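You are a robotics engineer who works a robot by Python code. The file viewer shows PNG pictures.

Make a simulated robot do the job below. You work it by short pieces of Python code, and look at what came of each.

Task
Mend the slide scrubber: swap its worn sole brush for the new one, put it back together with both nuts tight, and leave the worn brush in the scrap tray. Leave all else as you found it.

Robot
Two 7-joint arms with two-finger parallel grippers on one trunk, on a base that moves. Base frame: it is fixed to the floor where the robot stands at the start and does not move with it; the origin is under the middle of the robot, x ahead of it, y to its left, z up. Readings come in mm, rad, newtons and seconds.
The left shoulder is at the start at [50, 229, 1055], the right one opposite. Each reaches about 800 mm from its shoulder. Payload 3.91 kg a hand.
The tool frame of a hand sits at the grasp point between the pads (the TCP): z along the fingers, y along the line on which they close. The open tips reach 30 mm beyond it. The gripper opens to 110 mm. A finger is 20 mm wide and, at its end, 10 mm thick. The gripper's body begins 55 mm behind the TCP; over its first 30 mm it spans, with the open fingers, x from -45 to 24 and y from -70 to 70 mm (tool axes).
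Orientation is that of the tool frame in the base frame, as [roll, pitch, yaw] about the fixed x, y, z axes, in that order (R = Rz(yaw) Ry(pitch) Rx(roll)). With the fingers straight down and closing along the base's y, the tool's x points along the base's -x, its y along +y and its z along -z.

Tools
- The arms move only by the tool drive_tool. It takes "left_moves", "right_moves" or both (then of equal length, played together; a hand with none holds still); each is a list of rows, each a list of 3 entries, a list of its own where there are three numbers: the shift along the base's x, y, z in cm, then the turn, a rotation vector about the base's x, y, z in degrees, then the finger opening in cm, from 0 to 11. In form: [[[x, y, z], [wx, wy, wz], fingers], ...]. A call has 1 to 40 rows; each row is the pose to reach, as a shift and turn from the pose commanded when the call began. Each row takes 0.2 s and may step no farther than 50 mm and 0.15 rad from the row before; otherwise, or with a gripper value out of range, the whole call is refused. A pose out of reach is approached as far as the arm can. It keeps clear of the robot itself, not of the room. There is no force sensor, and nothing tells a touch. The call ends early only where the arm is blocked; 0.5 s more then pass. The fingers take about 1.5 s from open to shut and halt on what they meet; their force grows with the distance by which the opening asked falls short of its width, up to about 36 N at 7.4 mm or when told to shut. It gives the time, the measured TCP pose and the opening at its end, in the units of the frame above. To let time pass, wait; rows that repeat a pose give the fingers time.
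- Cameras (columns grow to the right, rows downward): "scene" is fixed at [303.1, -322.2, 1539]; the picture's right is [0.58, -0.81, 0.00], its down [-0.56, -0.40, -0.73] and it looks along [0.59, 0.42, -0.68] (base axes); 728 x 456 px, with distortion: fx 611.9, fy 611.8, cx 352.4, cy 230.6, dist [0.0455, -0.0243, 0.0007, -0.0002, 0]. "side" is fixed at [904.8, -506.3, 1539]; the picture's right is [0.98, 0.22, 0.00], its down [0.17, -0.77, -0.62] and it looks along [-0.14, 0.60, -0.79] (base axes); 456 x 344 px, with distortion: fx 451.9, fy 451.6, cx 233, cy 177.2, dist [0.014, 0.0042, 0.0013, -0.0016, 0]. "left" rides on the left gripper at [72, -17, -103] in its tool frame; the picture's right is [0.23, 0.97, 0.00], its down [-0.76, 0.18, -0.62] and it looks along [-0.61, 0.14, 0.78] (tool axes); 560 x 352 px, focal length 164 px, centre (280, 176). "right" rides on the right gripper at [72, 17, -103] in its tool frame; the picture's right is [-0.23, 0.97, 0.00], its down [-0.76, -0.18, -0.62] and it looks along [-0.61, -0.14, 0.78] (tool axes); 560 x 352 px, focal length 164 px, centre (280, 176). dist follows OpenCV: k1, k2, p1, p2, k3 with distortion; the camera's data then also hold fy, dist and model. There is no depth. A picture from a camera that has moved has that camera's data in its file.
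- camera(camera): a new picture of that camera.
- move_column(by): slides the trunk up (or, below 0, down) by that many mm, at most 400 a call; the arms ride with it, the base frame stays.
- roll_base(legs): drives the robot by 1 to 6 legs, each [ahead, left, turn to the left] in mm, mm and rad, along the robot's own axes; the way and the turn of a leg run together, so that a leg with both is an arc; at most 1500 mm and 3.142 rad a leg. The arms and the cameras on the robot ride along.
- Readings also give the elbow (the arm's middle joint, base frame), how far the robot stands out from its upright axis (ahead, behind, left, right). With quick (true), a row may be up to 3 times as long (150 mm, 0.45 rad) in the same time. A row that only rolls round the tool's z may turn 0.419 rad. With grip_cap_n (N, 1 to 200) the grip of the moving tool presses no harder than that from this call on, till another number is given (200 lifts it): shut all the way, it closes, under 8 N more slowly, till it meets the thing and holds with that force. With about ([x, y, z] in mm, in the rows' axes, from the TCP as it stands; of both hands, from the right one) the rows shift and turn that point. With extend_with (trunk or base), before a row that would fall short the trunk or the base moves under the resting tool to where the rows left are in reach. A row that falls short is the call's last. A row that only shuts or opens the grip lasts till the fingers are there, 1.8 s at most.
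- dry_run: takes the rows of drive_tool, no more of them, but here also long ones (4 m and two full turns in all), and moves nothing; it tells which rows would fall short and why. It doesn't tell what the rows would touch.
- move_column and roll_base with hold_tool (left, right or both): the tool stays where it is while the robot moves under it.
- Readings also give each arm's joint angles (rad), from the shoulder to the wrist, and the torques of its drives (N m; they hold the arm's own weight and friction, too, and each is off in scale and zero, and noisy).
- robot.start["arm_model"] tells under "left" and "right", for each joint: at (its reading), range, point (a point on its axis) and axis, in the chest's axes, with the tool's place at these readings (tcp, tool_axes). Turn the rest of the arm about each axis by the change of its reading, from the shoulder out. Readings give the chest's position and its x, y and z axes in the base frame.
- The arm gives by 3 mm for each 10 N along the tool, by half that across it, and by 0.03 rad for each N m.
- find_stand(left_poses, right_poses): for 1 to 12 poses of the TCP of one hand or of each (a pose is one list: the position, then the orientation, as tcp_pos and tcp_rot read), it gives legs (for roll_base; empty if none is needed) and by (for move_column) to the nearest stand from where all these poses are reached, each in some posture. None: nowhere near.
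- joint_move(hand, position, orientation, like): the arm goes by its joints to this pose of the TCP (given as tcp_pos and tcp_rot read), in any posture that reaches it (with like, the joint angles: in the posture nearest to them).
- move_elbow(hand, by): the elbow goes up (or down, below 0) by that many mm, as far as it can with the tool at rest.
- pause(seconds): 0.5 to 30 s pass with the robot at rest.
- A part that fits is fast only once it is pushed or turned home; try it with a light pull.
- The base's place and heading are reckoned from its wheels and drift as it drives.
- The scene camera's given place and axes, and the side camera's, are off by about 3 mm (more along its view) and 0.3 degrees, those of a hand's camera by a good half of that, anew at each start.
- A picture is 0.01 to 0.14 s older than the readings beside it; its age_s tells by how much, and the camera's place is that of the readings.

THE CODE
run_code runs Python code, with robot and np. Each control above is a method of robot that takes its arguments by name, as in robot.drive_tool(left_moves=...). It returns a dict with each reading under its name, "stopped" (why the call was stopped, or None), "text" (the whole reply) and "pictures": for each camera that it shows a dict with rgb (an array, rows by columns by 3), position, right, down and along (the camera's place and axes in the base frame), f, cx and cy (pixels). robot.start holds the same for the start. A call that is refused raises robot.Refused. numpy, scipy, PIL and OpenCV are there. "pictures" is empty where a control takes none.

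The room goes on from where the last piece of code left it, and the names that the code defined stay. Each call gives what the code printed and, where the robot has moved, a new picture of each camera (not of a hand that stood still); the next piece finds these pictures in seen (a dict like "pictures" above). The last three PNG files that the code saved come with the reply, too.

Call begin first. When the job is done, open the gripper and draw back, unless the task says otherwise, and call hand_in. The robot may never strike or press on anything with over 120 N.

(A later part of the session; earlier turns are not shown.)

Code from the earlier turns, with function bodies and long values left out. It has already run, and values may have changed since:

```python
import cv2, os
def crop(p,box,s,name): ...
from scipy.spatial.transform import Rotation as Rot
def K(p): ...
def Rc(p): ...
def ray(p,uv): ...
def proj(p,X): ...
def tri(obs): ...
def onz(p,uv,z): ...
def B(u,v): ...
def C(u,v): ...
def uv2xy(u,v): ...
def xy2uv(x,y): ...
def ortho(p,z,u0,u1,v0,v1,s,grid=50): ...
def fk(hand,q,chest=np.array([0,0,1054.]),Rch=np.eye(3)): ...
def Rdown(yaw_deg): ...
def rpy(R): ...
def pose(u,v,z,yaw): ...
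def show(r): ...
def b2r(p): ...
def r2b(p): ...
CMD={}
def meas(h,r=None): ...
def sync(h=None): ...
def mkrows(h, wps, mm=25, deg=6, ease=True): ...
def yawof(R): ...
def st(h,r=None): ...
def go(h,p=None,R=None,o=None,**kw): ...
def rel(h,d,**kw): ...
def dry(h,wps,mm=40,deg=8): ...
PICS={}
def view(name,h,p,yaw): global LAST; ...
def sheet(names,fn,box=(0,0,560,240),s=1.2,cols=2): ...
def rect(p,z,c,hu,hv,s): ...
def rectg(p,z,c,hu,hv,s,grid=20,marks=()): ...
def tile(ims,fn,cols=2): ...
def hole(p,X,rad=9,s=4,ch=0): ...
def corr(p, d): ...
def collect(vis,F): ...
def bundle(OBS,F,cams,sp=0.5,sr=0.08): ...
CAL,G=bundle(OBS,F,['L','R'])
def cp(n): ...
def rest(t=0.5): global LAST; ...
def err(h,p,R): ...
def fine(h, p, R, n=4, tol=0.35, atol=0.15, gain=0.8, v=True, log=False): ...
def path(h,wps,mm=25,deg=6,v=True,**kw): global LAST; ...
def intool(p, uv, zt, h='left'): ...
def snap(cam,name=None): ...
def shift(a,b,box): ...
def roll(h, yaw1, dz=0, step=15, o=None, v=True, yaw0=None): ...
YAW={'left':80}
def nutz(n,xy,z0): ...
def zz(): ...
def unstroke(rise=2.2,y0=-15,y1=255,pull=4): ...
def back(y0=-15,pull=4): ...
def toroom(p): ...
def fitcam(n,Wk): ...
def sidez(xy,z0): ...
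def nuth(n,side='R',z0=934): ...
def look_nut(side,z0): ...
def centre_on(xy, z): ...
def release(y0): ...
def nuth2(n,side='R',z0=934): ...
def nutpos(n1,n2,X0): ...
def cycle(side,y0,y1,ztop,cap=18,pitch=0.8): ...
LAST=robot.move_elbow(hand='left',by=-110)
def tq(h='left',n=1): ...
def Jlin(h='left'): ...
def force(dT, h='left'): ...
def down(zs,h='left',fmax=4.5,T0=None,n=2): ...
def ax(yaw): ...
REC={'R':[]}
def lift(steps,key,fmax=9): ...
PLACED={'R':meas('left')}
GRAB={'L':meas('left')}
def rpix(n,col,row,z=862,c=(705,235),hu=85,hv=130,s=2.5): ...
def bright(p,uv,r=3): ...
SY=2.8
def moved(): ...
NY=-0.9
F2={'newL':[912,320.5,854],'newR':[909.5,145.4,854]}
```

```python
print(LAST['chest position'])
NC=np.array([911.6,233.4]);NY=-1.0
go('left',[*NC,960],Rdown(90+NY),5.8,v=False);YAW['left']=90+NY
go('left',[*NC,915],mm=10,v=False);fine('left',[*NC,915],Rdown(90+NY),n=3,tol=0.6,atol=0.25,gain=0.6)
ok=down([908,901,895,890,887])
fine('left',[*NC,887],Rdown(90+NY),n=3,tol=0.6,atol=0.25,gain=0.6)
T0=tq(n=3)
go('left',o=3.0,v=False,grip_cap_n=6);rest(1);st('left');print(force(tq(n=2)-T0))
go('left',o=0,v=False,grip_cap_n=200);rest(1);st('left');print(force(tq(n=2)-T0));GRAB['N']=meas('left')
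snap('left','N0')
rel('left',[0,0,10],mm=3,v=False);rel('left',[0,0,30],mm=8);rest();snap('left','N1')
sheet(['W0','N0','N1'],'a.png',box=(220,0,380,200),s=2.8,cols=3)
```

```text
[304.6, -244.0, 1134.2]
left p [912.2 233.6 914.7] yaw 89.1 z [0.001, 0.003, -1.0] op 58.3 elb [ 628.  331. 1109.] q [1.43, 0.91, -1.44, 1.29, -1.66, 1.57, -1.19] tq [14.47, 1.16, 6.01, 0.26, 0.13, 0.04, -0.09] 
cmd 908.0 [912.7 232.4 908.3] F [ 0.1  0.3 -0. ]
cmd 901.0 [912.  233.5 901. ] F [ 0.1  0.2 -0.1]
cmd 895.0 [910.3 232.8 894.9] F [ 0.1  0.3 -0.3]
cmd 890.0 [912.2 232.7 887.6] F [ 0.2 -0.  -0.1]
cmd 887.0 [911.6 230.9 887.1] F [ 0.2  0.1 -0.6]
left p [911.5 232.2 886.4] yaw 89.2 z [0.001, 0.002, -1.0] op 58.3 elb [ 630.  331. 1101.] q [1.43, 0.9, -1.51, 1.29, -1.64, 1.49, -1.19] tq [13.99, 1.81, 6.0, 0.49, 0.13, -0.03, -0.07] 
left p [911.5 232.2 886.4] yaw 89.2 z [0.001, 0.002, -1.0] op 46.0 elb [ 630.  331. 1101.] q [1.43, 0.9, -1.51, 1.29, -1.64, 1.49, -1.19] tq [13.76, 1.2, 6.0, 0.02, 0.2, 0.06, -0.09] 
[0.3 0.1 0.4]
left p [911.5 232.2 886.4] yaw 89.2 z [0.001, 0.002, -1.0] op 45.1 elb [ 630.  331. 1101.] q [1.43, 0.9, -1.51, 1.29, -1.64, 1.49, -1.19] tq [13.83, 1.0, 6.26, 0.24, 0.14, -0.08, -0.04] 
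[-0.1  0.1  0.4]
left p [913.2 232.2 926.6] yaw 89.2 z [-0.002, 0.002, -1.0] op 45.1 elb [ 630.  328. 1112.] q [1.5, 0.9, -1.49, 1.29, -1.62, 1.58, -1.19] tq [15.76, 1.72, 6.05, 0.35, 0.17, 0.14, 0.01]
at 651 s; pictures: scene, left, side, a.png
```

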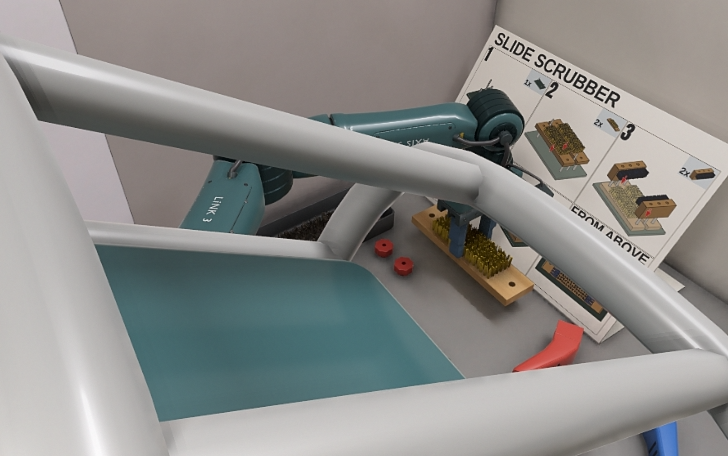

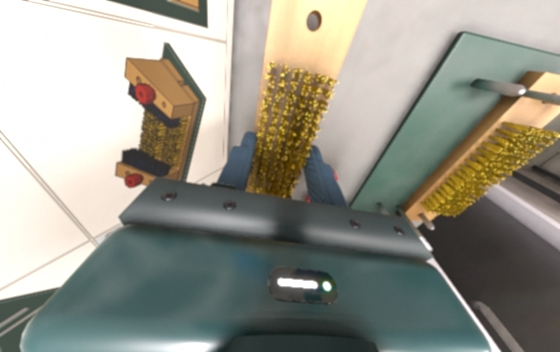

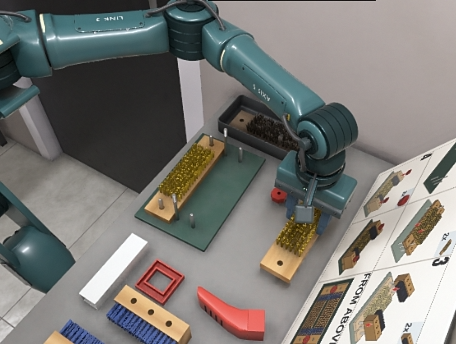

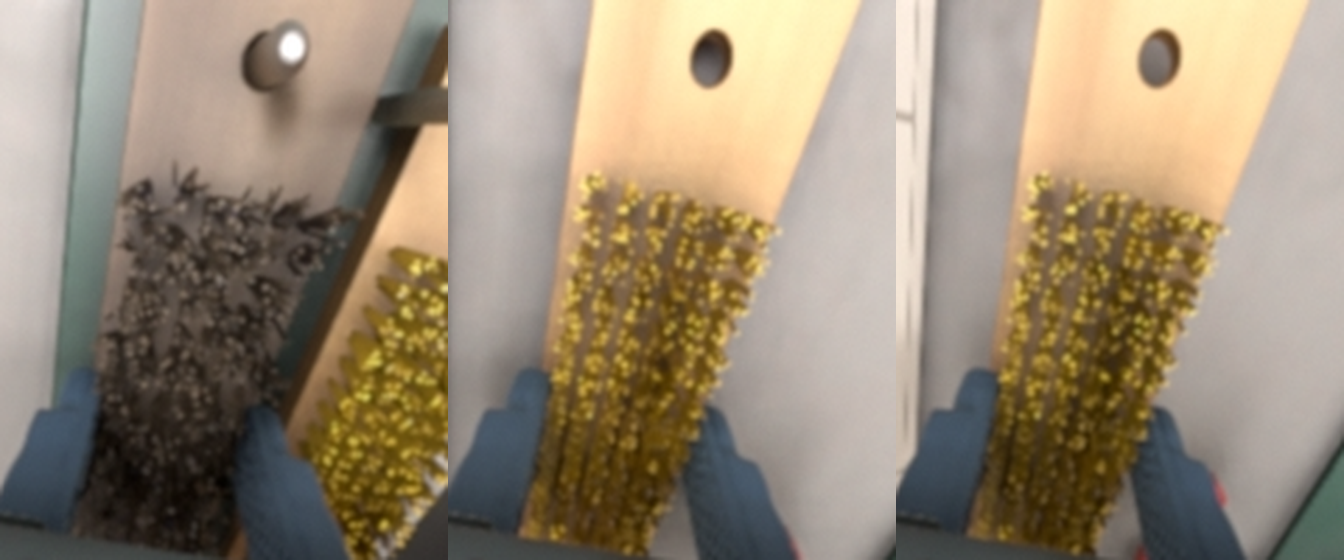

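```python
def holetool(n,zt,guess,rad=8):
    # centre of a hole on a held part, in the tool frame
    p=cp(n);P0,R0=p['tp'];q=dict(p)
    q['position']=R0.T@(p['position']-P0)
    for k in ('right','down','along'): q[k]=R0.T@p[k]
    return hole(q,[guess[0],guess[1],zt],rad=rad,ch=0)
for n in ('W_944','W_943','N0','N1'):
    if n in PICS: print(n,holetool(n,32.3,(87,0)))
print([r[0] for r in REC['W']])
go('left',[860,234,975],Rdown(92),mm=12,v=False)
go('left',[760,235.5,965],Rdown(92.96),mm=15,v=False)
go('left',[745,235,950],mm=6,v=False)
TGT=np.array([734.3,234.3])
go('left',[*TGT,948],mm=3,v=False);fine('left',[*TGT,943],Rdown(92.96),n=3,tol=0.5,atol=0.2,gain=0.6,log=True)
snap('left','La')
sheet([REC['W'][-1][0],'La'],'a.png',box=(280,0,420,90),s=7,cols=1)
crop(snap('side'),(150,110,280,250),7,'c.png')
```

```text
Traceback (most recent call last):
  File "code60", line 9, in <module>
    if n in PICS: print(n,holetool(n,32.3,(87,0)))
                          ~~~~~~~~^^^^^^^^^^^^^^^
  File "code60", line 4, in holetool
    p=cp(n);P0,R0=p['tp'];q=dict(p)
  File "code17", line 4, in cp
    return corr(p,CAL[n[0]])
                  ~~~^^^^^^
KeyError: 'W'
at 651 s; pictures: none, as the robot has not moved
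```

```python
def cp(n):
    p=PICS[n]
    if p['f']<200:
        c='R' if (n[0]=='R' and n[1]!='_') else 'L'
    else: c='D' if p['f']<500 else 'S'
    return corr(p,CAL[c])
print([r[0] for r in REC['W']])
for n in (REC['W'][-1][0],'N0','N1'): print(n,holetool(n,32.3,(87,0)))
go('left',[860,234,975],Rdown(92),mm=12,v=False)
go('left',[760,235.5,965],Rdown(92.96),mm=15,v=False)
go('left',[745,235,950],mm=6,v=False)
TGT=np.array([734.3,234.3])
go('left',[*TGT,948],mm=3,v=False);fine('left',[*TGT,943],Rdown(92.96),n=3,tol=0.5,atol=0.2,gain=0.6,log=True)
snap('left','La')
sheet([REC['W'][-1][0],'La'],'a.png',box=(280,0,420,90),s=7,cols=1)
crop(snap('side'),(150,110,280,250),7,'c.png')
```

```text
['W_897', 'W_902', 'W_911', 'W_919', 'W_924', 'W_930', 'W_937', 'W_944']
W_944 (array([313.7,  22. ]), array([86.6, -0.6]), np.float64(8.967104417769809))
N0 (array([313.7,  20.6]), array([86.4, -1. ]), np.float64(8.515237377304224))
N1 (array([313.7,  20.8]), array([87.3, -1.2]), np.float64(8.873084023174055))
   err [-2.01, 0.82, -4.3] [0.4, 0.06, -0.17]
   err [0.3, -1.24, -3.4] [-0.12, 0.14, -0.17]
   err [1.23, 0.04, 0.0] [-0.12, 0.14, -0.17]
   err [0.37, 0.06, 0.0] [-0.12, 0.14, -0.17]
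left p [733.9 234.2 943. ] yaw 93.1 z [0.002, 0.002, -1.0] op 45.1 elb [ 486.  405. 1123.] q [1.46, 1.43, -1.43, 2.09, -1.58, 1.6, -0.85] tq [7.57, 1.85, 5.94, -0.23, 0.17, 0.05, 0.0]
at 660 s; pictures: scene, left, side, a.png, c.png
```

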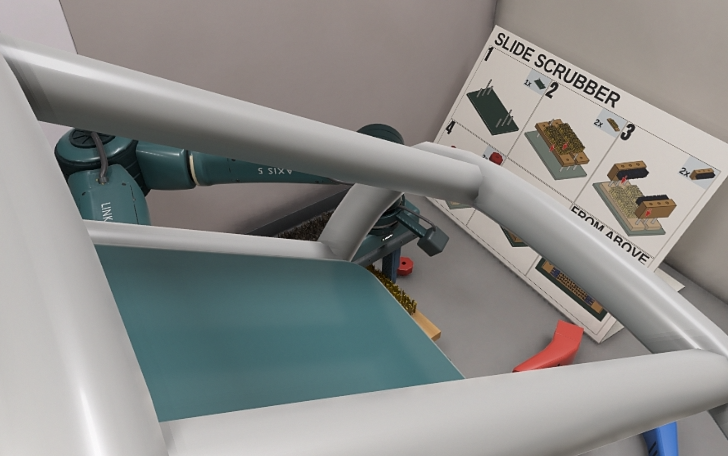

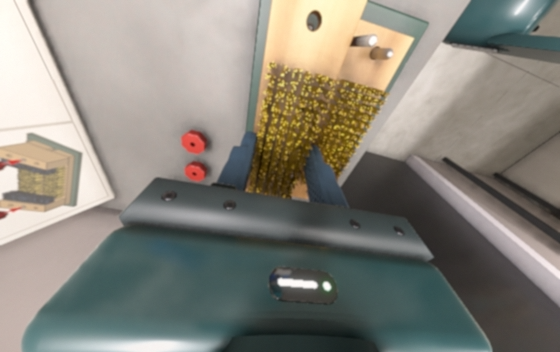

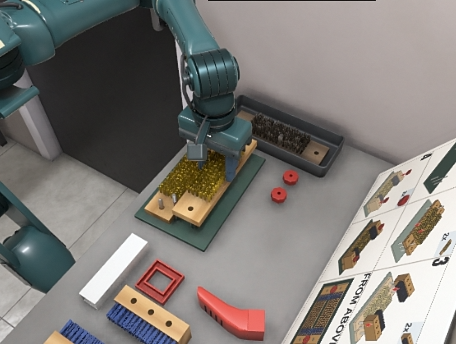

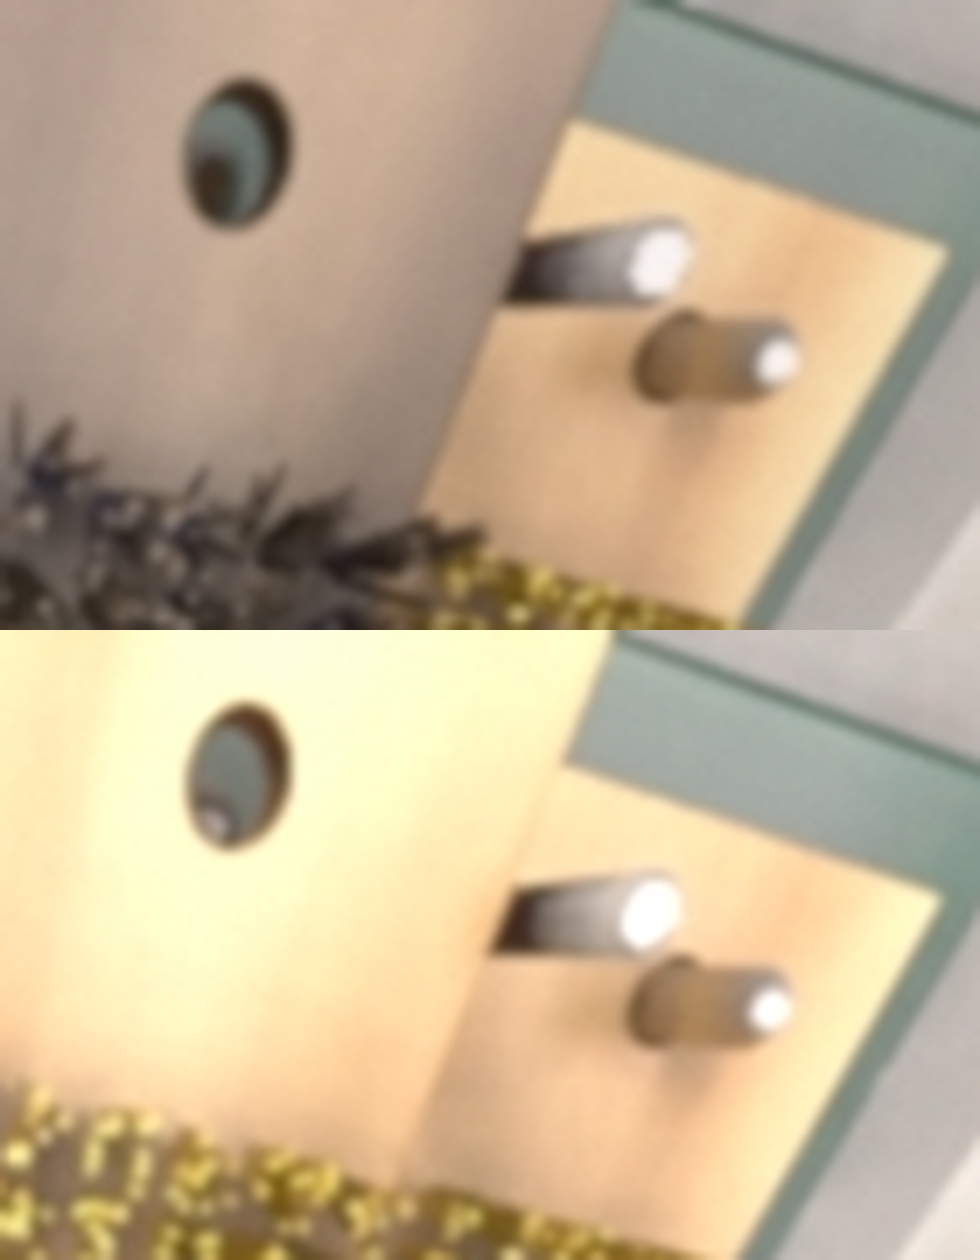

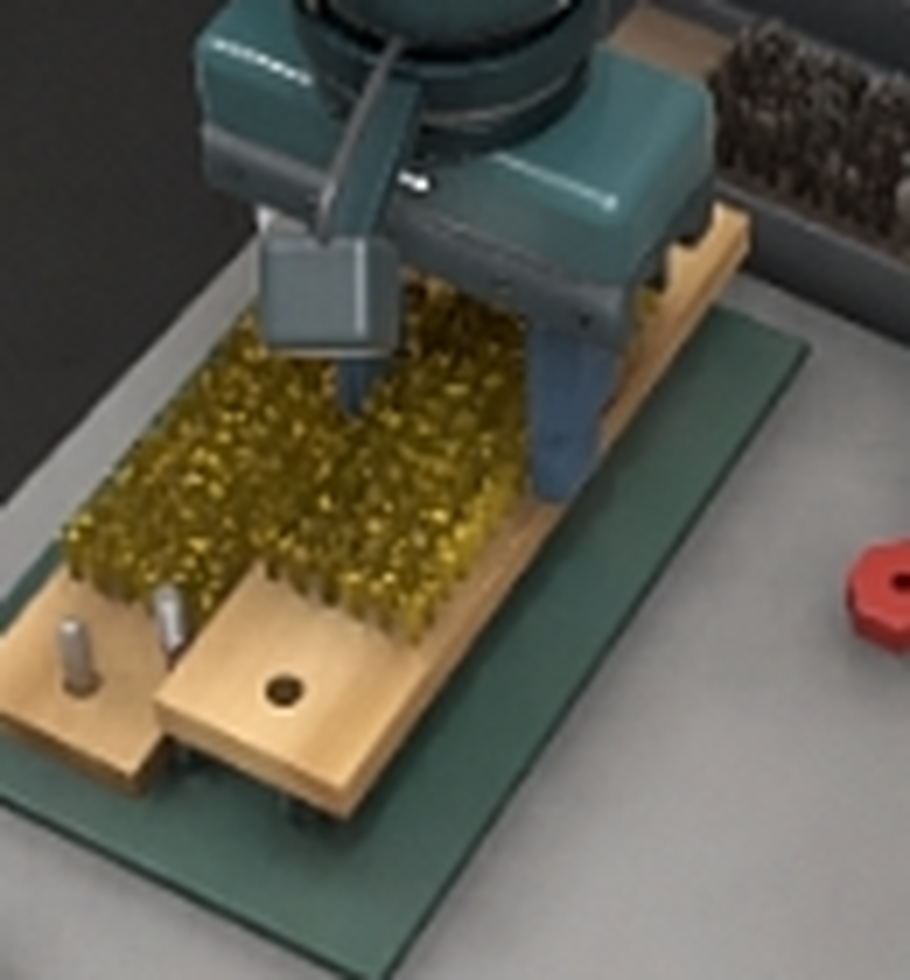

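```python
def mk_toolcam():
    Ps=[];Rs=[]
    for n,p in PICS.items():
        if 'tp' in p and p['f']<200 and not (n[0]=='R' and n[1]!='_'):
            q=cp(n);P0,R0=p['tp'];Ps.append(R0.T@(q['position']-P0));Rs.append(Rc(q)@R0)
    Ps=np.array(Ps);print(len(Ps),np.median(Ps,0).round(2).tolist(),Ps.std(0).round(2).tolist())
    Rm=Rot.from_matrix(np.array(Rs)).mean().as_matrix()
    print(np.degrees(Rot.from_matrix(np.array(Rs)@Rm.T).as_rotvec().std(0)).round(2).tolist())
    return dict(position=np.median(Ps,0),right=Rm[0],down=Rm[1],along=Rm[2],f=164.1,cx=280.,cy=176.)
TC=mk_toolcam()
def tc(n):
    q=dict(TC);q['rgb']=PICS[n]['rgb'];return q
def holetool(n,zt,guess,rad=8): return hole(tc(n),[guess[0],guess[1],zt],rad=rad)
def tip(n,xy,zt,r=5):
    q=tc(n);uv=proj(q,[xy[0],xy[1],zt])[0]
    for i in range(2):
        x,y=int(round(uv[0])),int(round(uv[1]));g=q['rgb'][max(0,y-r):y+r+1,x-r:x+r+1].astype(float)[...,2]
        w=np.clip(g-(g.max()-0.22*(g.max()-g.min())),0,None);yy,xx=np.mgrid[max(0,y-r):y+r+1,x-r:x+r+1]
        uv=np.array([(w*xx).sum(),(w*yy).sum()])/w.sum()
    return onz(q,uv,zt)[:2]
for n,pm,Rm in REC['W'][2:]+[('La',meas('left')[0],None)]:
    z=pm[2]
    print(n,'stud',tip(n,(87,32),z-924.6),'near',tip(n,(87,65),z-888),'far',tip(n,(87,-0.7),z-888,4))
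print(holetool('W_944',32.3,(87,0)),holetool('La',32.3,(87,0)))
```

```text
53 [70.99, -17.14, -103.38] [0.97, 0.94, 0.77]
[0.06, 0.08, 0.07]
W_911 stud [86.4 32.9] near [86.5 65.6] far [86.5 -0.2]
W_919 stud [86.6 33. ] near [86.7 66. ] far [86.7 -0.2]
W_924 stud [85.7 33.7] near [85.7 66.5] far [85.7  0.9]
W_930 stud [85.6 33.5] near [85.8 66.4] far [85.7  0.8]
W_937 stud [86.1 33.6] near [86.2 66.5] far [85.9  0.3]
W_944 stud [86.7 34.1] near [86.9 66.9] far [86.1 -4.3]
La stud [85.2 33.8] near [85.3 66.9] far [86.2 -3.9]
(array([313.7,  22. ]), array([86.4,  0.3]), np.float64(8.979970789543174)) (array([313.8,  20.5]), array([87. ,  0.1]), np.float64(8.482764799919211))
at 660 s; pictures: none, as the robot has not moved
```

```python
HOLE=np.array([87.0,0.1])
def soleoff():
    rest();snap('left','La');z=CMD['left'][0][2]
    s=tip('La',(87,33),z-924.6);n=tip('La',(87,66),z-888)
    pin=((s-[0,32.8])+(n-[0,65.7]))/2
    d=pin-HOLE;R=CMD['left'][1]
    return (R@np.array([d[0],d[1],0]))[:2]
go('left',R=Rot.from_euler('z',-0.12,degrees=True).as_matrix()@CMD['left'][1],v=False)
for i in range(3):
    e=soleoff();print('off',e,meas('left')[0],round(yawof(meas('left')[1]),2))
    if np.abs(e).max()<0.45: break
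    rel('left',[e[0]*0.85,e[1]*0.85,0],v=False)
T0=tq(n=3)
for z in (940,938,936,934,932,930,927):
    ok=down([z],T0=T0);print('    off',soleoff())
    if not ok: break
crop(PICS['La'],(280,0,420,90),7,'a.png');print(moved())
```

```text
off [-0.4  1.2] [734.3 233.1 942.7] 92.67
off [ 0.  -0.2] [734.7 234.8 944. ] 92.67
cmd 940.0 [736.  235.6 940.3] F [-0.1 -0.2 -0.5]
    off [-0.8  0.6]
cmd 938.0 [735.7 234.6 936.9] F [-0.2 -0.1 -0.2]
    off [-1.   0.5]
cmd 936.0 [735.  234.7 936. ] F [ 0.  -0.1  0.1]
    off [-1.2  0.5]
cmd 934.0 [735.7 234.6 934.7] F [-0.1 -0.2  0.2]
    off [-0.2 -0. ]
cmd 932.0 [733.7 234.6 931.7] F [ 0.   0.1 -0.8]
    off [-0.   0.4]
cmd 930.0 [735.1 234.3 929.8] F [-1.8  1.6  0.2]
    off [-0.9  0.5]
cmd 927.0 [735.  234.7 929.2] F [-2.8  1.8  1. ]
    off [-0.7  0.7]
(([-0.11, 0.34], 0.81), ([0.66, 0.08], 0.975), ([0.34, 0.23], 0.9))
at 678 s; pictures: scene, left, side, a.png
```

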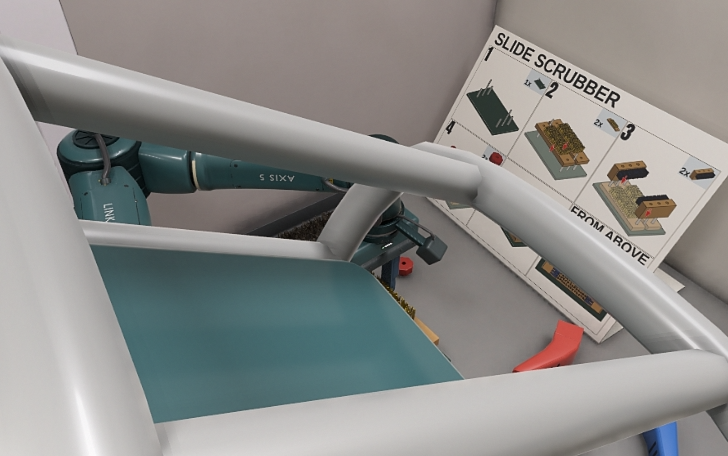

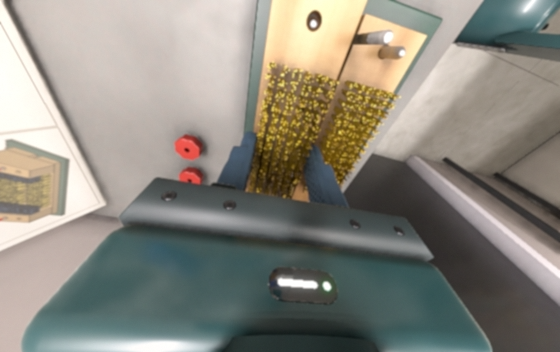

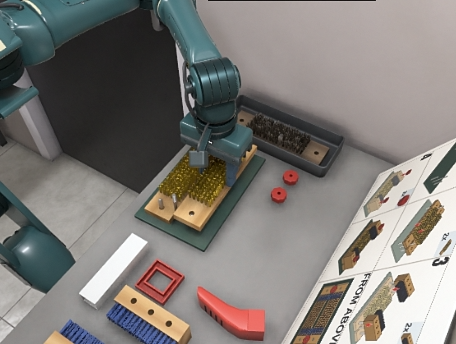

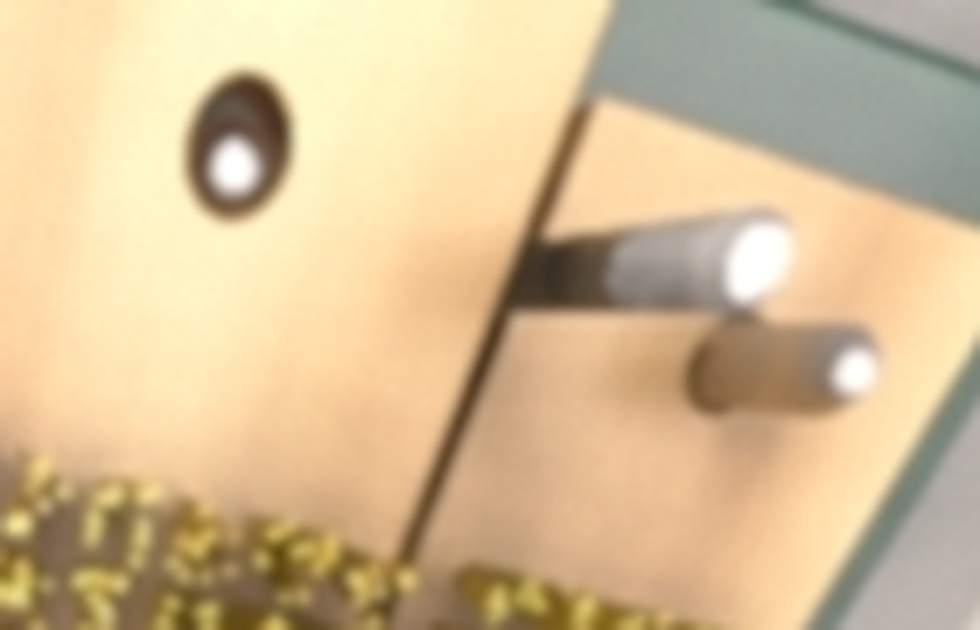

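```python
def slide(zs,T0,fmax=5,k=0.15,h='left'):
    for z in zs:
        p=CMD[h][0].copy();p[2]=z;go(h,p,mm=2.5,v=False);rest()
        f=force(tq(h,2)-T0,h);pm=meas(h)[0]
        print('cmd',CMD[h][0],pm,'yaw %.2f'%yawof(meas(h)[1]),'F',f.round(1))
        if f[2]>fmax: return False
        d=np.where(np.abs(f[:2])>1.2,np.clip(f[:2]*k,-0.8,0.8),0)
        if np.any(d): rel(h,[d[0],d[1],0],v=False)
    return True
rel('left',[-0.5,0.3,0],v=False)
ok=slide([924,920,915,909,903,899,896,894,892.5,891,890],T0)
snap('left','La');sheet(['W0','La'],'a.png',box=(260,0,460,120),s=5,cols=1);print(moved())
crop(snap('side'),(150,110,280,250),7,'c.png')
```

```text
cmd [733.4 235.6 924. ] [734.7 234.2 925.7] yaw 92.79 F [-0.6 -0.   0.8]
cmd [733.4 235.6 920. ] [734.  234.7 919.5] yaw 92.73 F [ 0.1 -0.  -0.3]
cmd [733.4 235.6 915. ] [733.2 235.1 915.2] yaw 92.73 F [ 0.1 -0.2  0.3]
cmd [733.4 235.6 909. ] [734.5 235.  908.7] yaw 92.79 F [ 0.2  0.1 -1.2]
cmd [733.4 235.6 903. ] [734.4 235.5 903.1] yaw 92.79 F [-0.5 -0.1  0. ]
cmd [733.4 235.6 899. ] [735.  235.2 899.4] yaw 92.96 F [-1.  -0.1  0.4]
cmd [733.4 235.6 896. ] [734.9 234.7 897.3] yaw 93.02 F [-2.   1.3 -0.9]
cmd [733.1 235.8 894. ] [735.  234.4 895.9] yaw 92.73 F [-0.  -0.6  3.9]
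cmd [733.1 235.8 892.5] [735.  234.5 895.9] yaw 92.73 F [-1.1 -1.7  7.1]
(([-0.12, 0.35], 0.796), ([0.55, 0.02], 0.994), ([0.49, 0.41], 0.827))
at 694 s; pictures: scene, left, side, a.png, c.png
```

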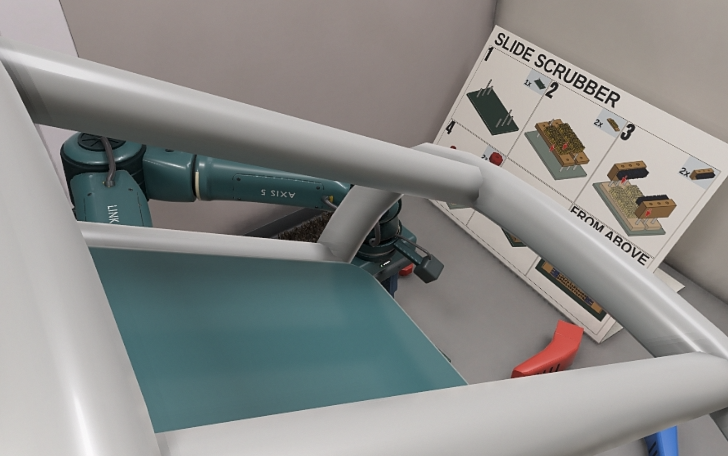

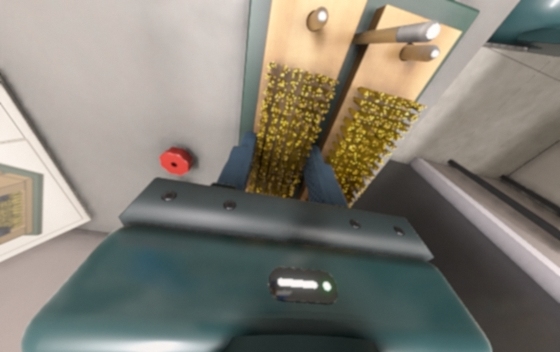

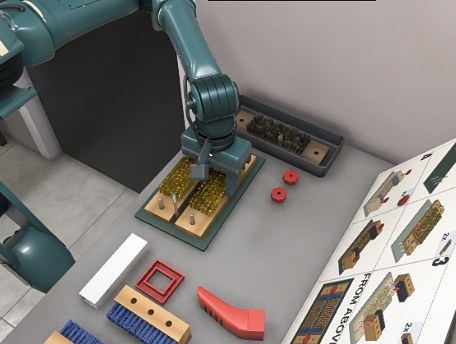

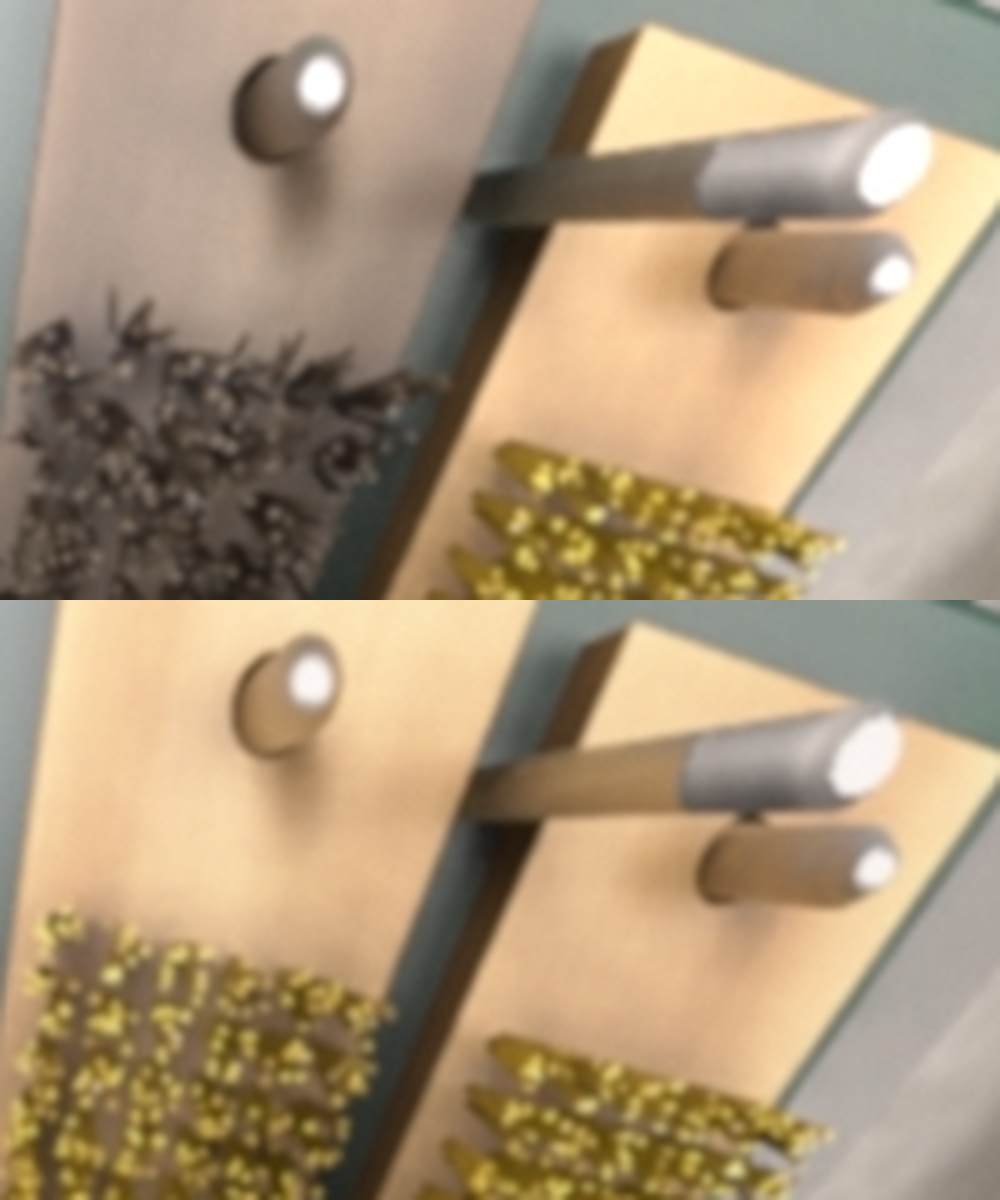

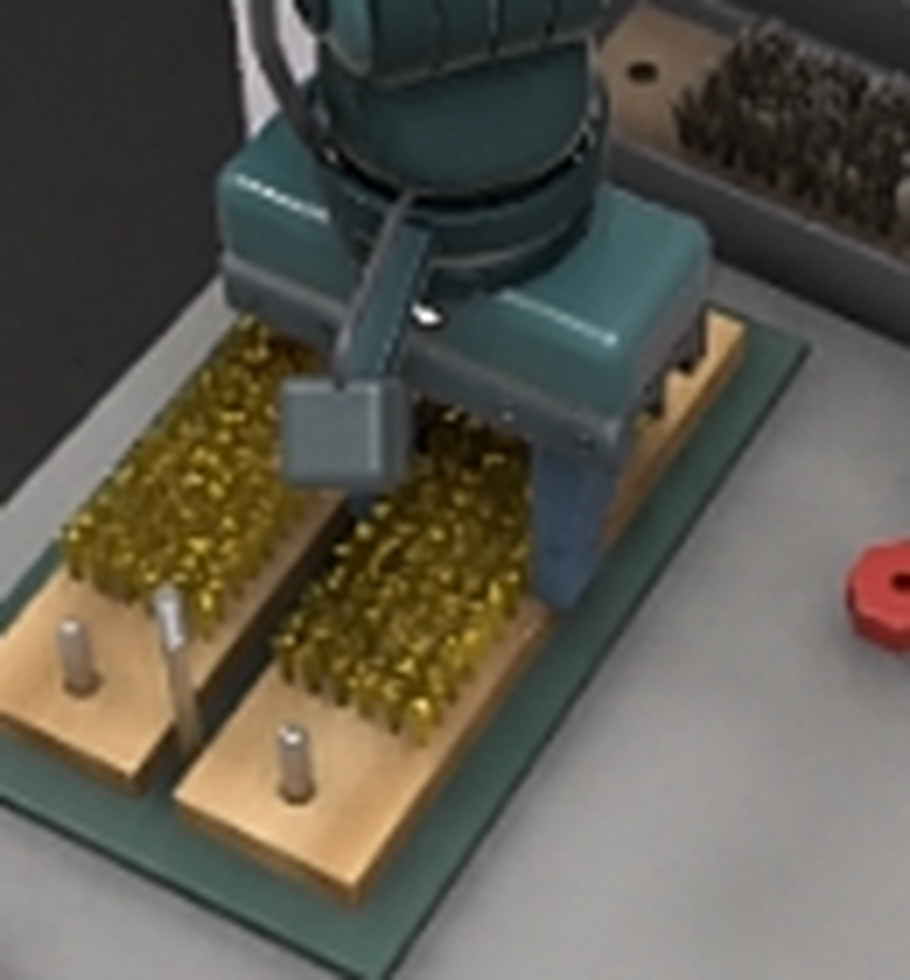

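```python
rel('left',[0.5,-0.5,2.0],v=False);go('left',o=5.3,v=False);rest();snap('left','La')
rel('left',[0,0,30],mm=5,v=False);rel('left',[0,0,60],mm=15,v=False);go('left',o=6.5,v=False)
view('L30','left',[735,215,985],90+SY)
view('L31','left',[705,330,985],90+SY)
view('L32','left',[725,160,985],SY)
view('L33','left',[740,300,985],SY);YAW['left']=SY
tile([rectg(cp(n),862,(705,235),85,130,2.5,grid=20) for n in ['L30','L31','L32','L33']],'b.png')
crop(snap('side'),(125,110,280,260),7,'c.png')
```

```text
left p [737.6 214.7 986.1] yaw 92.7 z [0.002, 0.001, -1.0] op 65.3 elb [ 505.  399. 1134.] q [1.48, 1.37, -1.33, 2.1, -1.51, 1.71, -0.79] tq [7.53, 0.6, 5.93, -0.62, 0.13, 0.04, -0.16] 
left p [707.8 328.5 985.3] yaw 92.7 z [-0.001, 0.001, -1.0] op 65.3 elb [ 422.  411. 1140.] q [1.43, 1.65, -1.31, 1.98, -1.51, 1.68, -1.18] tq [5.67, 1.71, 5.84, -0.42, 0.1, 0.05, -0.05] 
left p [727.  159.4 984.1] yaw 2.7 z [-0.003, 0.005, -1.0] op 65.3 elb [ 539.  387. 1128.] q [1.4, 1.25, -1.25, 2.19, -1.52, 1.74, -2.15] tq [8.68, 1.65, 5.67, -0.64, 0.18, 0.06, -0.02] 
left p [741.7 294.7 986.1] yaw 2.8 z [-0.003, 0.004, -1.0] op 65.3 elb [ 468.  408. 1135.] q [1.34, 1.49, -1.21, 1.94, -1.54, 1.7, -2.64] tq [7.46, 2.03, 6.28, -0.24, 0.15, -0.01, -0.02]
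at 707 s; pictures: scene, left, side, b.png, c.png
```

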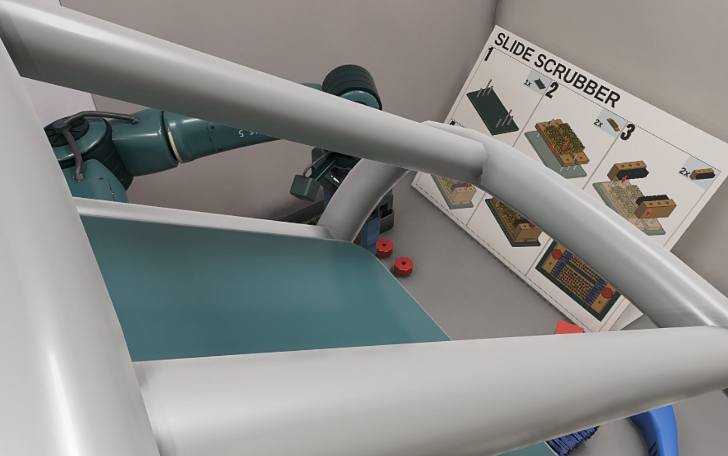

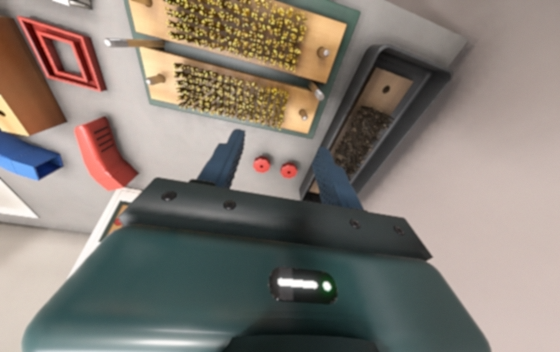

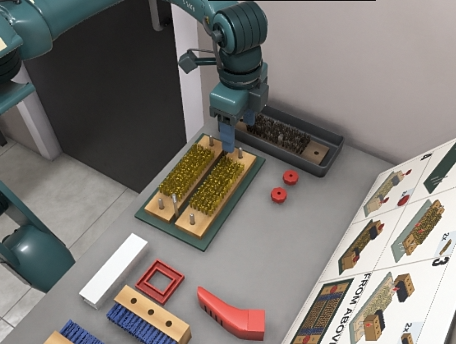

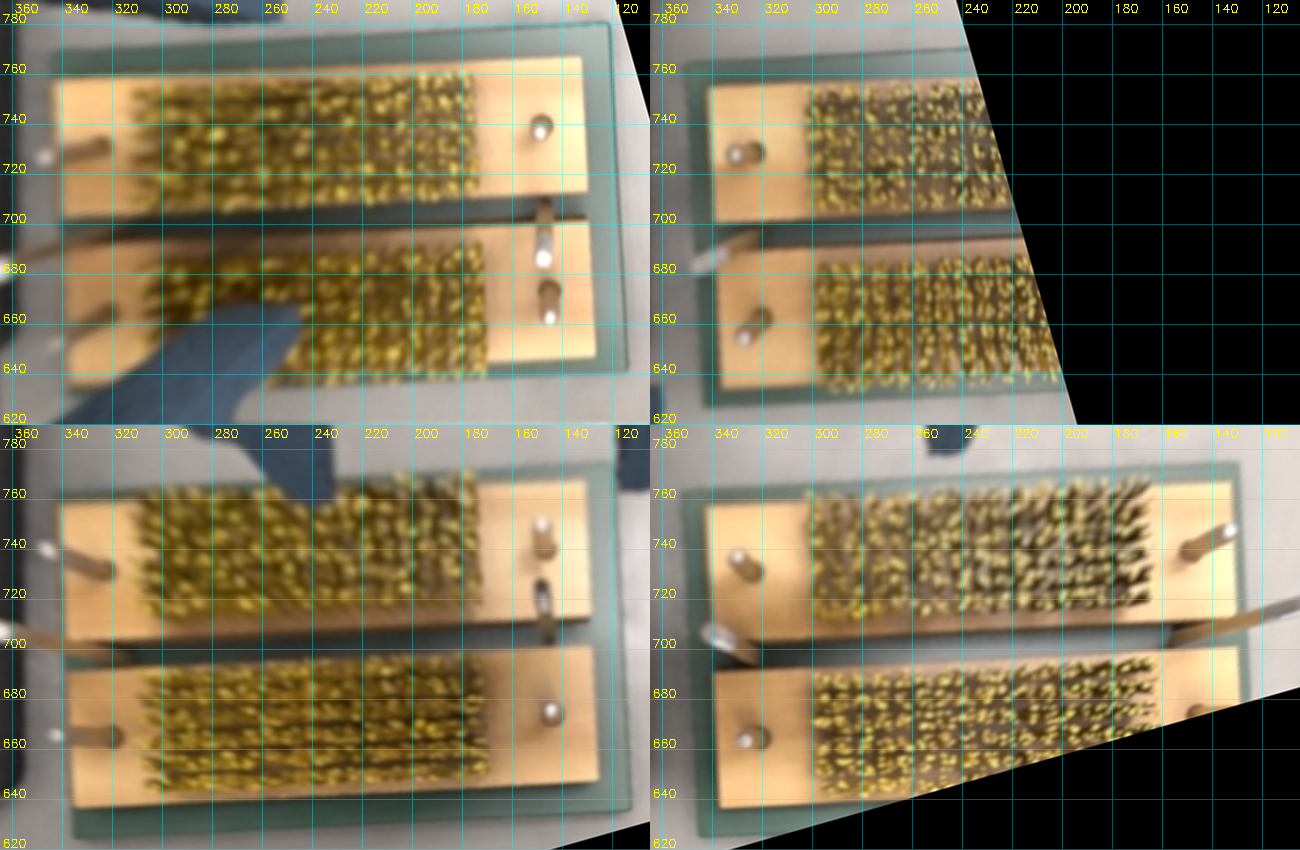

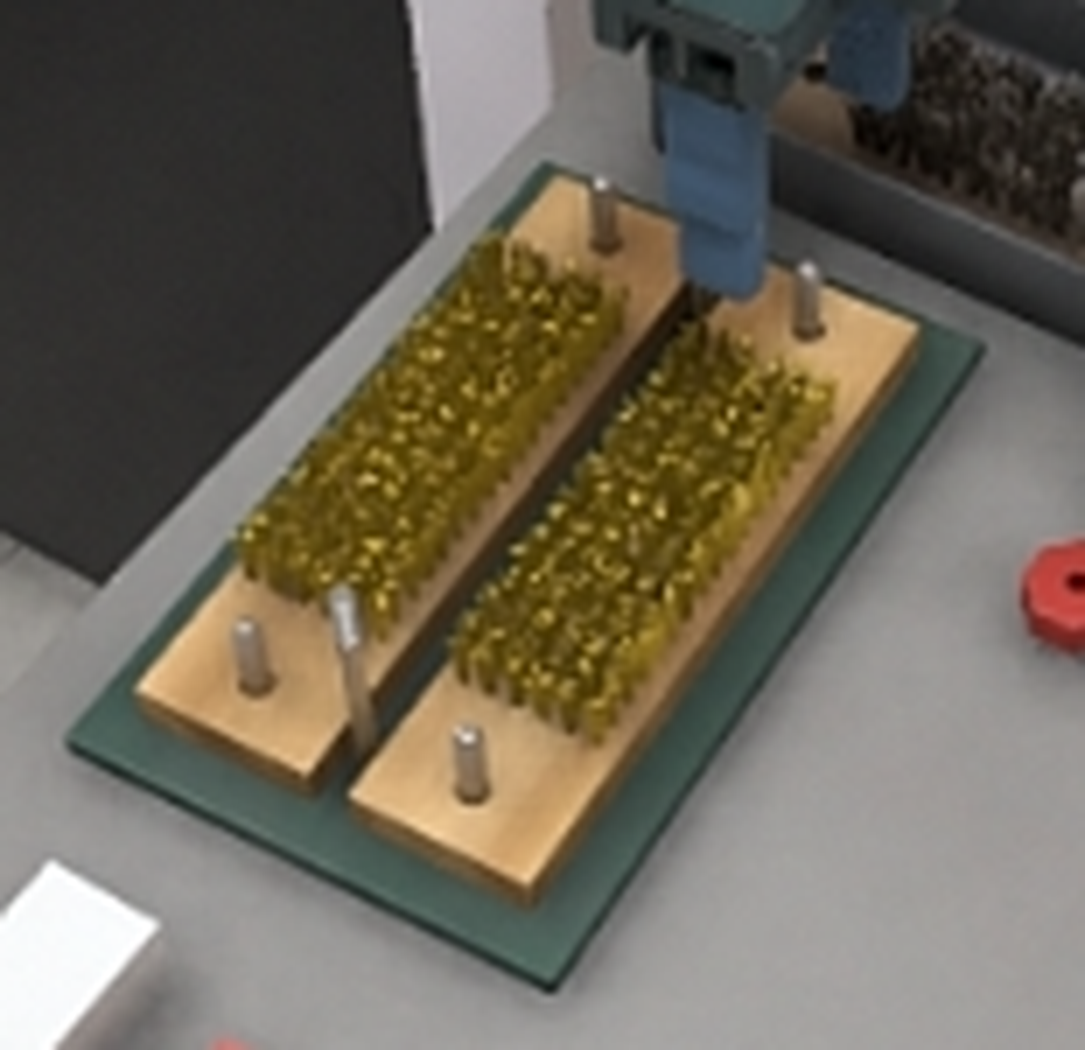

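```python
print(LAST['chest position'])
go('left',[770,200,1010],Rdown(0),6.2,mm=20)
LAST=robot.move_column(by=-60,hold_tool='both');st('left');st('right');print(LAST['chest position'])
pL=PLACED['L'][0];print(pL)
go('left',[790,-37,1001],Rdown(0),mm=22);rest();snap('left','La')
def blockholes(n,zt,y0):
    out=[]
    for x in (32.8,0,-32.8):
        h=holetool(n,zt,(x,y0),rad=8)
        out.append(None if h is None else h[1])
    return out
def bh(n,zt,y0):
    o=np.array(blockholes(n,zt,y0));d=o[0]-o[2]
    return o.mean(0).round(2),round(float(np.degrees(np.arctan2(d[1],d[0]))),2),round(float(np.linalg.norm(d)),2)
print('lifted L',bh('L_999',7,11),'placed',bh('PL0',7,11),'opened',bh('PL1',7,11))
print('from above then',bh('PL2',112,11),'now',bh('La',111.5,11))
print('lifted R',bh('R_999',8,-11),'placed',bh('PR0',8,-11),'opened',bh('PR1',8,-11))
```

```text
[306.3, -243.5, 1138.6]
left p [ 772.7  198.8 1009.1] yaw -0.2 z [-0.003, 0.005, -1.0] op 62.9 elb [ 547.  385. 1124.] q [1.4, 1.22, -1.16, 1.97, -1.53, 1.82, -2.39] tq [9.24, 1.53, 5.73, -0.54, 0.25, 0.01, -0.03] 
left p [ 772.6  198.6 1009.6] yaw -0.2 z [-0.003, 0.003, -1.0] op 62.9 elb [ 562.  374. 1085.] q [1.53, 1.17, -1.12, 1.91, -1.44, 1.97, -2.37] tq [9.55, 0.78, 5.09, -0.96, 0.05, 0.01, -0.14] 
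right p [ 801.5 -330.8 1127.8] yaw 29.8 z [0.003, 0.003, -1.0] op 109.9 elb [ 627. -551. 1203.] q [2.09, 0.72, -1.52, 1.6, -1.14, 1.93, -2.7] tq [14.51, -0.91, 5.15, -1.39, -0.17, -0.01, 0.02] 
[304.9, -244.3, 1080.6]
[789.4 -38.7 896.6]
left p [ 792.5  -39.  1001.1] yaw -0.2 z [-0.004, 0.005, -1.0] op 62.9 elb [ 697.  234. 1120.] q [1.71, 0.53, -1.39, 1.78, -1.39, 1.79, -1.84] tq [13.53, 0.23, 6.2, -0.6, 0.07, -0.08, -0.19] 
lifted L (array([ 0.5, 11.4]), 0.15, 65.23) placed (array([ 0.6, 11.3]), 0.3, 64.91) opened (array([ 0.6, 11.2]), 0.28, 64.92)
from above then (array([ 0.5, 11.6]), 0.19, 66.01) now (array([ 3.7, 12.9]), 0.08, 65.61)
lifted R (array([  1.6, -11.3]), 0.42, 65.88) placed (array([  1.6, -11.7]), 0.02, 65.19) opened (array([  0.5, -11.8]), -0.04, 66.0)
at 714 s; pictures: scene, left, side
```

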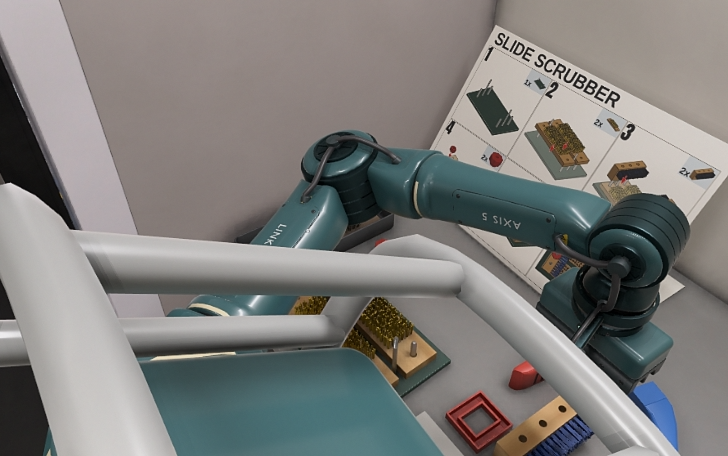

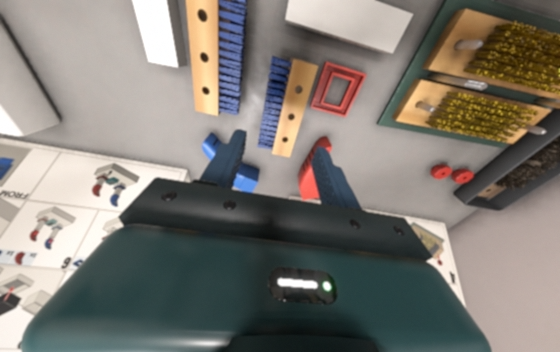

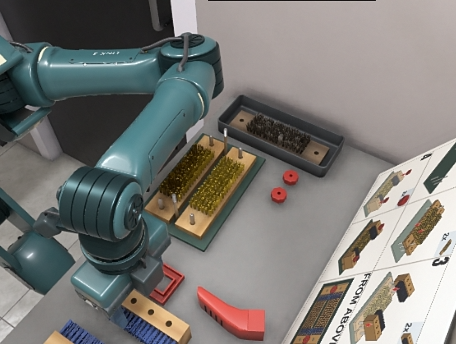

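```python
def untilt(R,g=0.8,h='left'):
    rest();e,w=err(h,CMD[h][0],R)
    go(h,R=Rot.from_rotvec(np.radians(w*g)).as_matrix()@CMD[h][1],v=False);CMD[h]=(CMD[h][0],R)
def nudge(d,h='left'):
    # shift without changing the name of the commanded pose
    p,R=CMD[h];rel(h,d,v=False);CMD[h]=(p,R)
def servo_block(ztop,want,n=3,tol=0.4):
    for i in range(n):
        rest();snap('left','La');c,a,L_=bh('La',meas('left')[0][2]-ztop,want[1])
        d=c-np.array(want);e=CMD['left'][1]@np.array([d[0],d[1],0])
        print('block',c,a,L_,meas('left')[0])
        if np.abs(e[:2]).max()<tol: break
        nudge([e[0]*0.85,e[1]*0.85,0])
untilt(Rdown(0));nudge([-2.8,1.0,0])
go('left',[790,-37,930],mm=12,v=False);servo_block(889.5,(0.5,11.3))
ok=down([920,912,904,897])
servo_block(889.5,(0.5,11.3),n=2,tol=0.6);st('left')
T0=tq(n=3)
go('left',o=5.6,v=False);go('left',o=0,v=False,grip_cap_n=6);rest();print(force(tq(n=2)-T0))
go('left',o=0,v=False,grip_cap_n=200);rest(1);st('left');print(force(tq(n=2)-T0));ZG=meas('left')[0][2]
rel('left',[0,0,10],mm=3,v=False);rel('left',[0,0,105],mm=15);rest();snap('left','La');print(bh('La',7,11),bh('L_999',7,11))
```

```text
block [0.4 8.8] 0.11 65.31 [788.1 -36.4 929.5]
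block [ 1.1 11.6] 0.1 65.24 [789.6 -38.2 929.7]
block [ 0.6 11.3] 0.13 65.44 [790.  -37.3 929.8]
cmd 920.0 [788.3 -39.  919.6] F [-0.2  0.  -0.2]
cmd 912.0 [789.3 -38.3 911.3] F [-0.1 -0.2 -0.2]
cmd 904.0 [787.8 -37.9 902.5] F [-0.   0.2  1. ]
cmd 897.0 [788.5 -39.1 897.2] F [ 0.3 -0.1 -0.4]
block [ 0.2 12.5] 0.2 64.74 [788.5 -39.  897.3]
block [ 0.8 10.7] 0.14 63.97 [789.4 -37.5 896. ]
left p [789.4 -37.5 896. ] yaw -0.1 z [0.003, -0.003, -1.0] op 62.9 elb [ 691.  249. 1074.] q [1.53, 0.57, -1.51, 1.88, -1.59, 1.61, -1.83] tq [13.14, -0.09, 5.82, 0.01, 0.23, 0.0, -0.04] 
[-0.  -0.3  0.4]
left p [789.4 -37.6 896.1] yaw -0.1 z [0.003, -0.003, -1.0] op 50.5 elb [ 691.  249. 1074.] q [1.53, 0.57, -1.51, 1.88, -1.59, 1.61, -1.83] tq [12.97, 0.46, 6.13, -0.33, 0.14, 0.07, -0.02] 
[-0.4 -0.2  0.4]
left p [ 789.6  -38.8 1013.2] yaw -0.1 z [0.003, -0.003, -1.0] op 50.5 elb [ 692.  241. 1133.] q [1.77, 0.54, -1.42, 1.79, -1.35, 1.77, -1.84] tq [13.68, -0.45, 6.02, -1.56, 0.17, -0.06, -0.1] 
(array([ 0.5, 11. ]), 0.13, 64.58) (array([ 0.5, 11.4]), 0.15, 65.23)
at 739 s; pictures: scene, left, side
```

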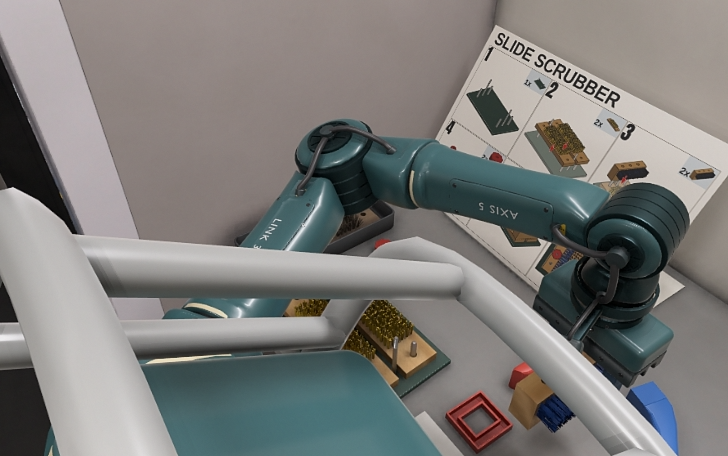

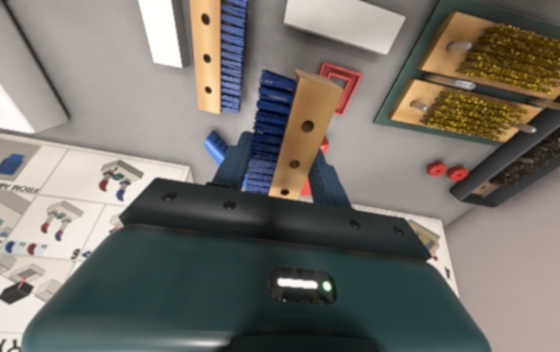

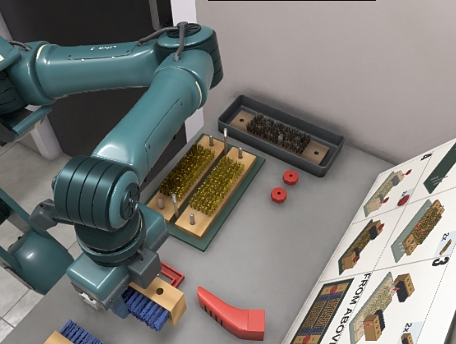

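```python
def trect(n,zt,s=2,xr=(-60,110),yr=(-200,80)):
    q=tc(n);xs=xr[0]+(np.arange(int((xr[1]-xr[0])*s))+.5)/s;ys=yr[0]+(np.arange(int((yr[1]-yr[0])*s))+.5)/s
    X,Y=np.meshgrid(xs,ys,indexing='ij')
    uv=proj(q,np.stack([X.ravel(),Y.ravel(),np.full(X.size,zt)],1)).astype(np.float32).reshape(*X.shape,2)
    return cv2.remap(q['rgb'],uv[...,0],uv[...,1],cv2.INTER_CUBIC),uv
go('left',[760,150,1015],Rdown(2.9),mm=22)
go('left',[697.7,310.5,1010],Rdown(2.9),mm=15)
go('left',[697.7,310.5,999],mm=4,v=False);untilt(Rdown(2.9));rest();st('left');snap('left','La')
print([(r[0],r[1].round(1).tolist()) for r in REC['L']])
tile([trect('L_999',999.1-862,2.2,(-70,100),(-200,70))[0],trect('La',meas('left')[0][2]-862,2.2,(-70,100),(-200,70))[0]],'a.png',1)
crop(snap('side'),(170,80,290,190),8,'c.png')
```

```text
left p [ 759.6  148.  1014.3] yaw 3.0 z [0.005, 0.004, -1.0] op 50.5 elb [ 574.  367. 1113.] q [1.76, 1.11, -1.37, 2.0, -1.34, 1.87, -2.15] tq [11.23, -0.73, 6.04, -2.23, 0.25, 0.18, -0.11] 
left p [ 697.3  309.4 1009.4] yaw 3.0 z [0.005, 0.002, -1.0] op 50.5 elb [ 436.  411. 1086.] q [1.71, 1.59, -1.29, 1.99, -1.4, 1.95, -2.65] tq [6.44, -1.92, 5.69, -1.16, 0.18, 0.14, -0.13] 
left p [696.6 310.2 998.2] yaw 3.1 z [-0.002, -0.005, -1.0] op 50.5 elb [ 433.  411. 1085.] q [1.69, 1.6, -1.31, 2.0, -1.41, 1.91, -2.66] tq [5.44, -1.03, 5.61, -0.5, 0.19, 0.07, -0.06] 
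[('L_923', [697.7, 311.3, 922.9]), ('L_931', [697.1, 311.2, 931.0]), ('L_943', [698.8, 311.7, 943.2]), ('L_960', [697.7, 311.5, 960.5]), ('L_974', [697.4, 311.0, 974.2]), ('L_983', [699.3, 309.6, 982.6]), ('L_990', [698.3, 309.0, 989.9]), ('L_999', [697.7, 309.8, 999.1])]
at 747 s; pictures: scene, left, side, a.png, c.png
```

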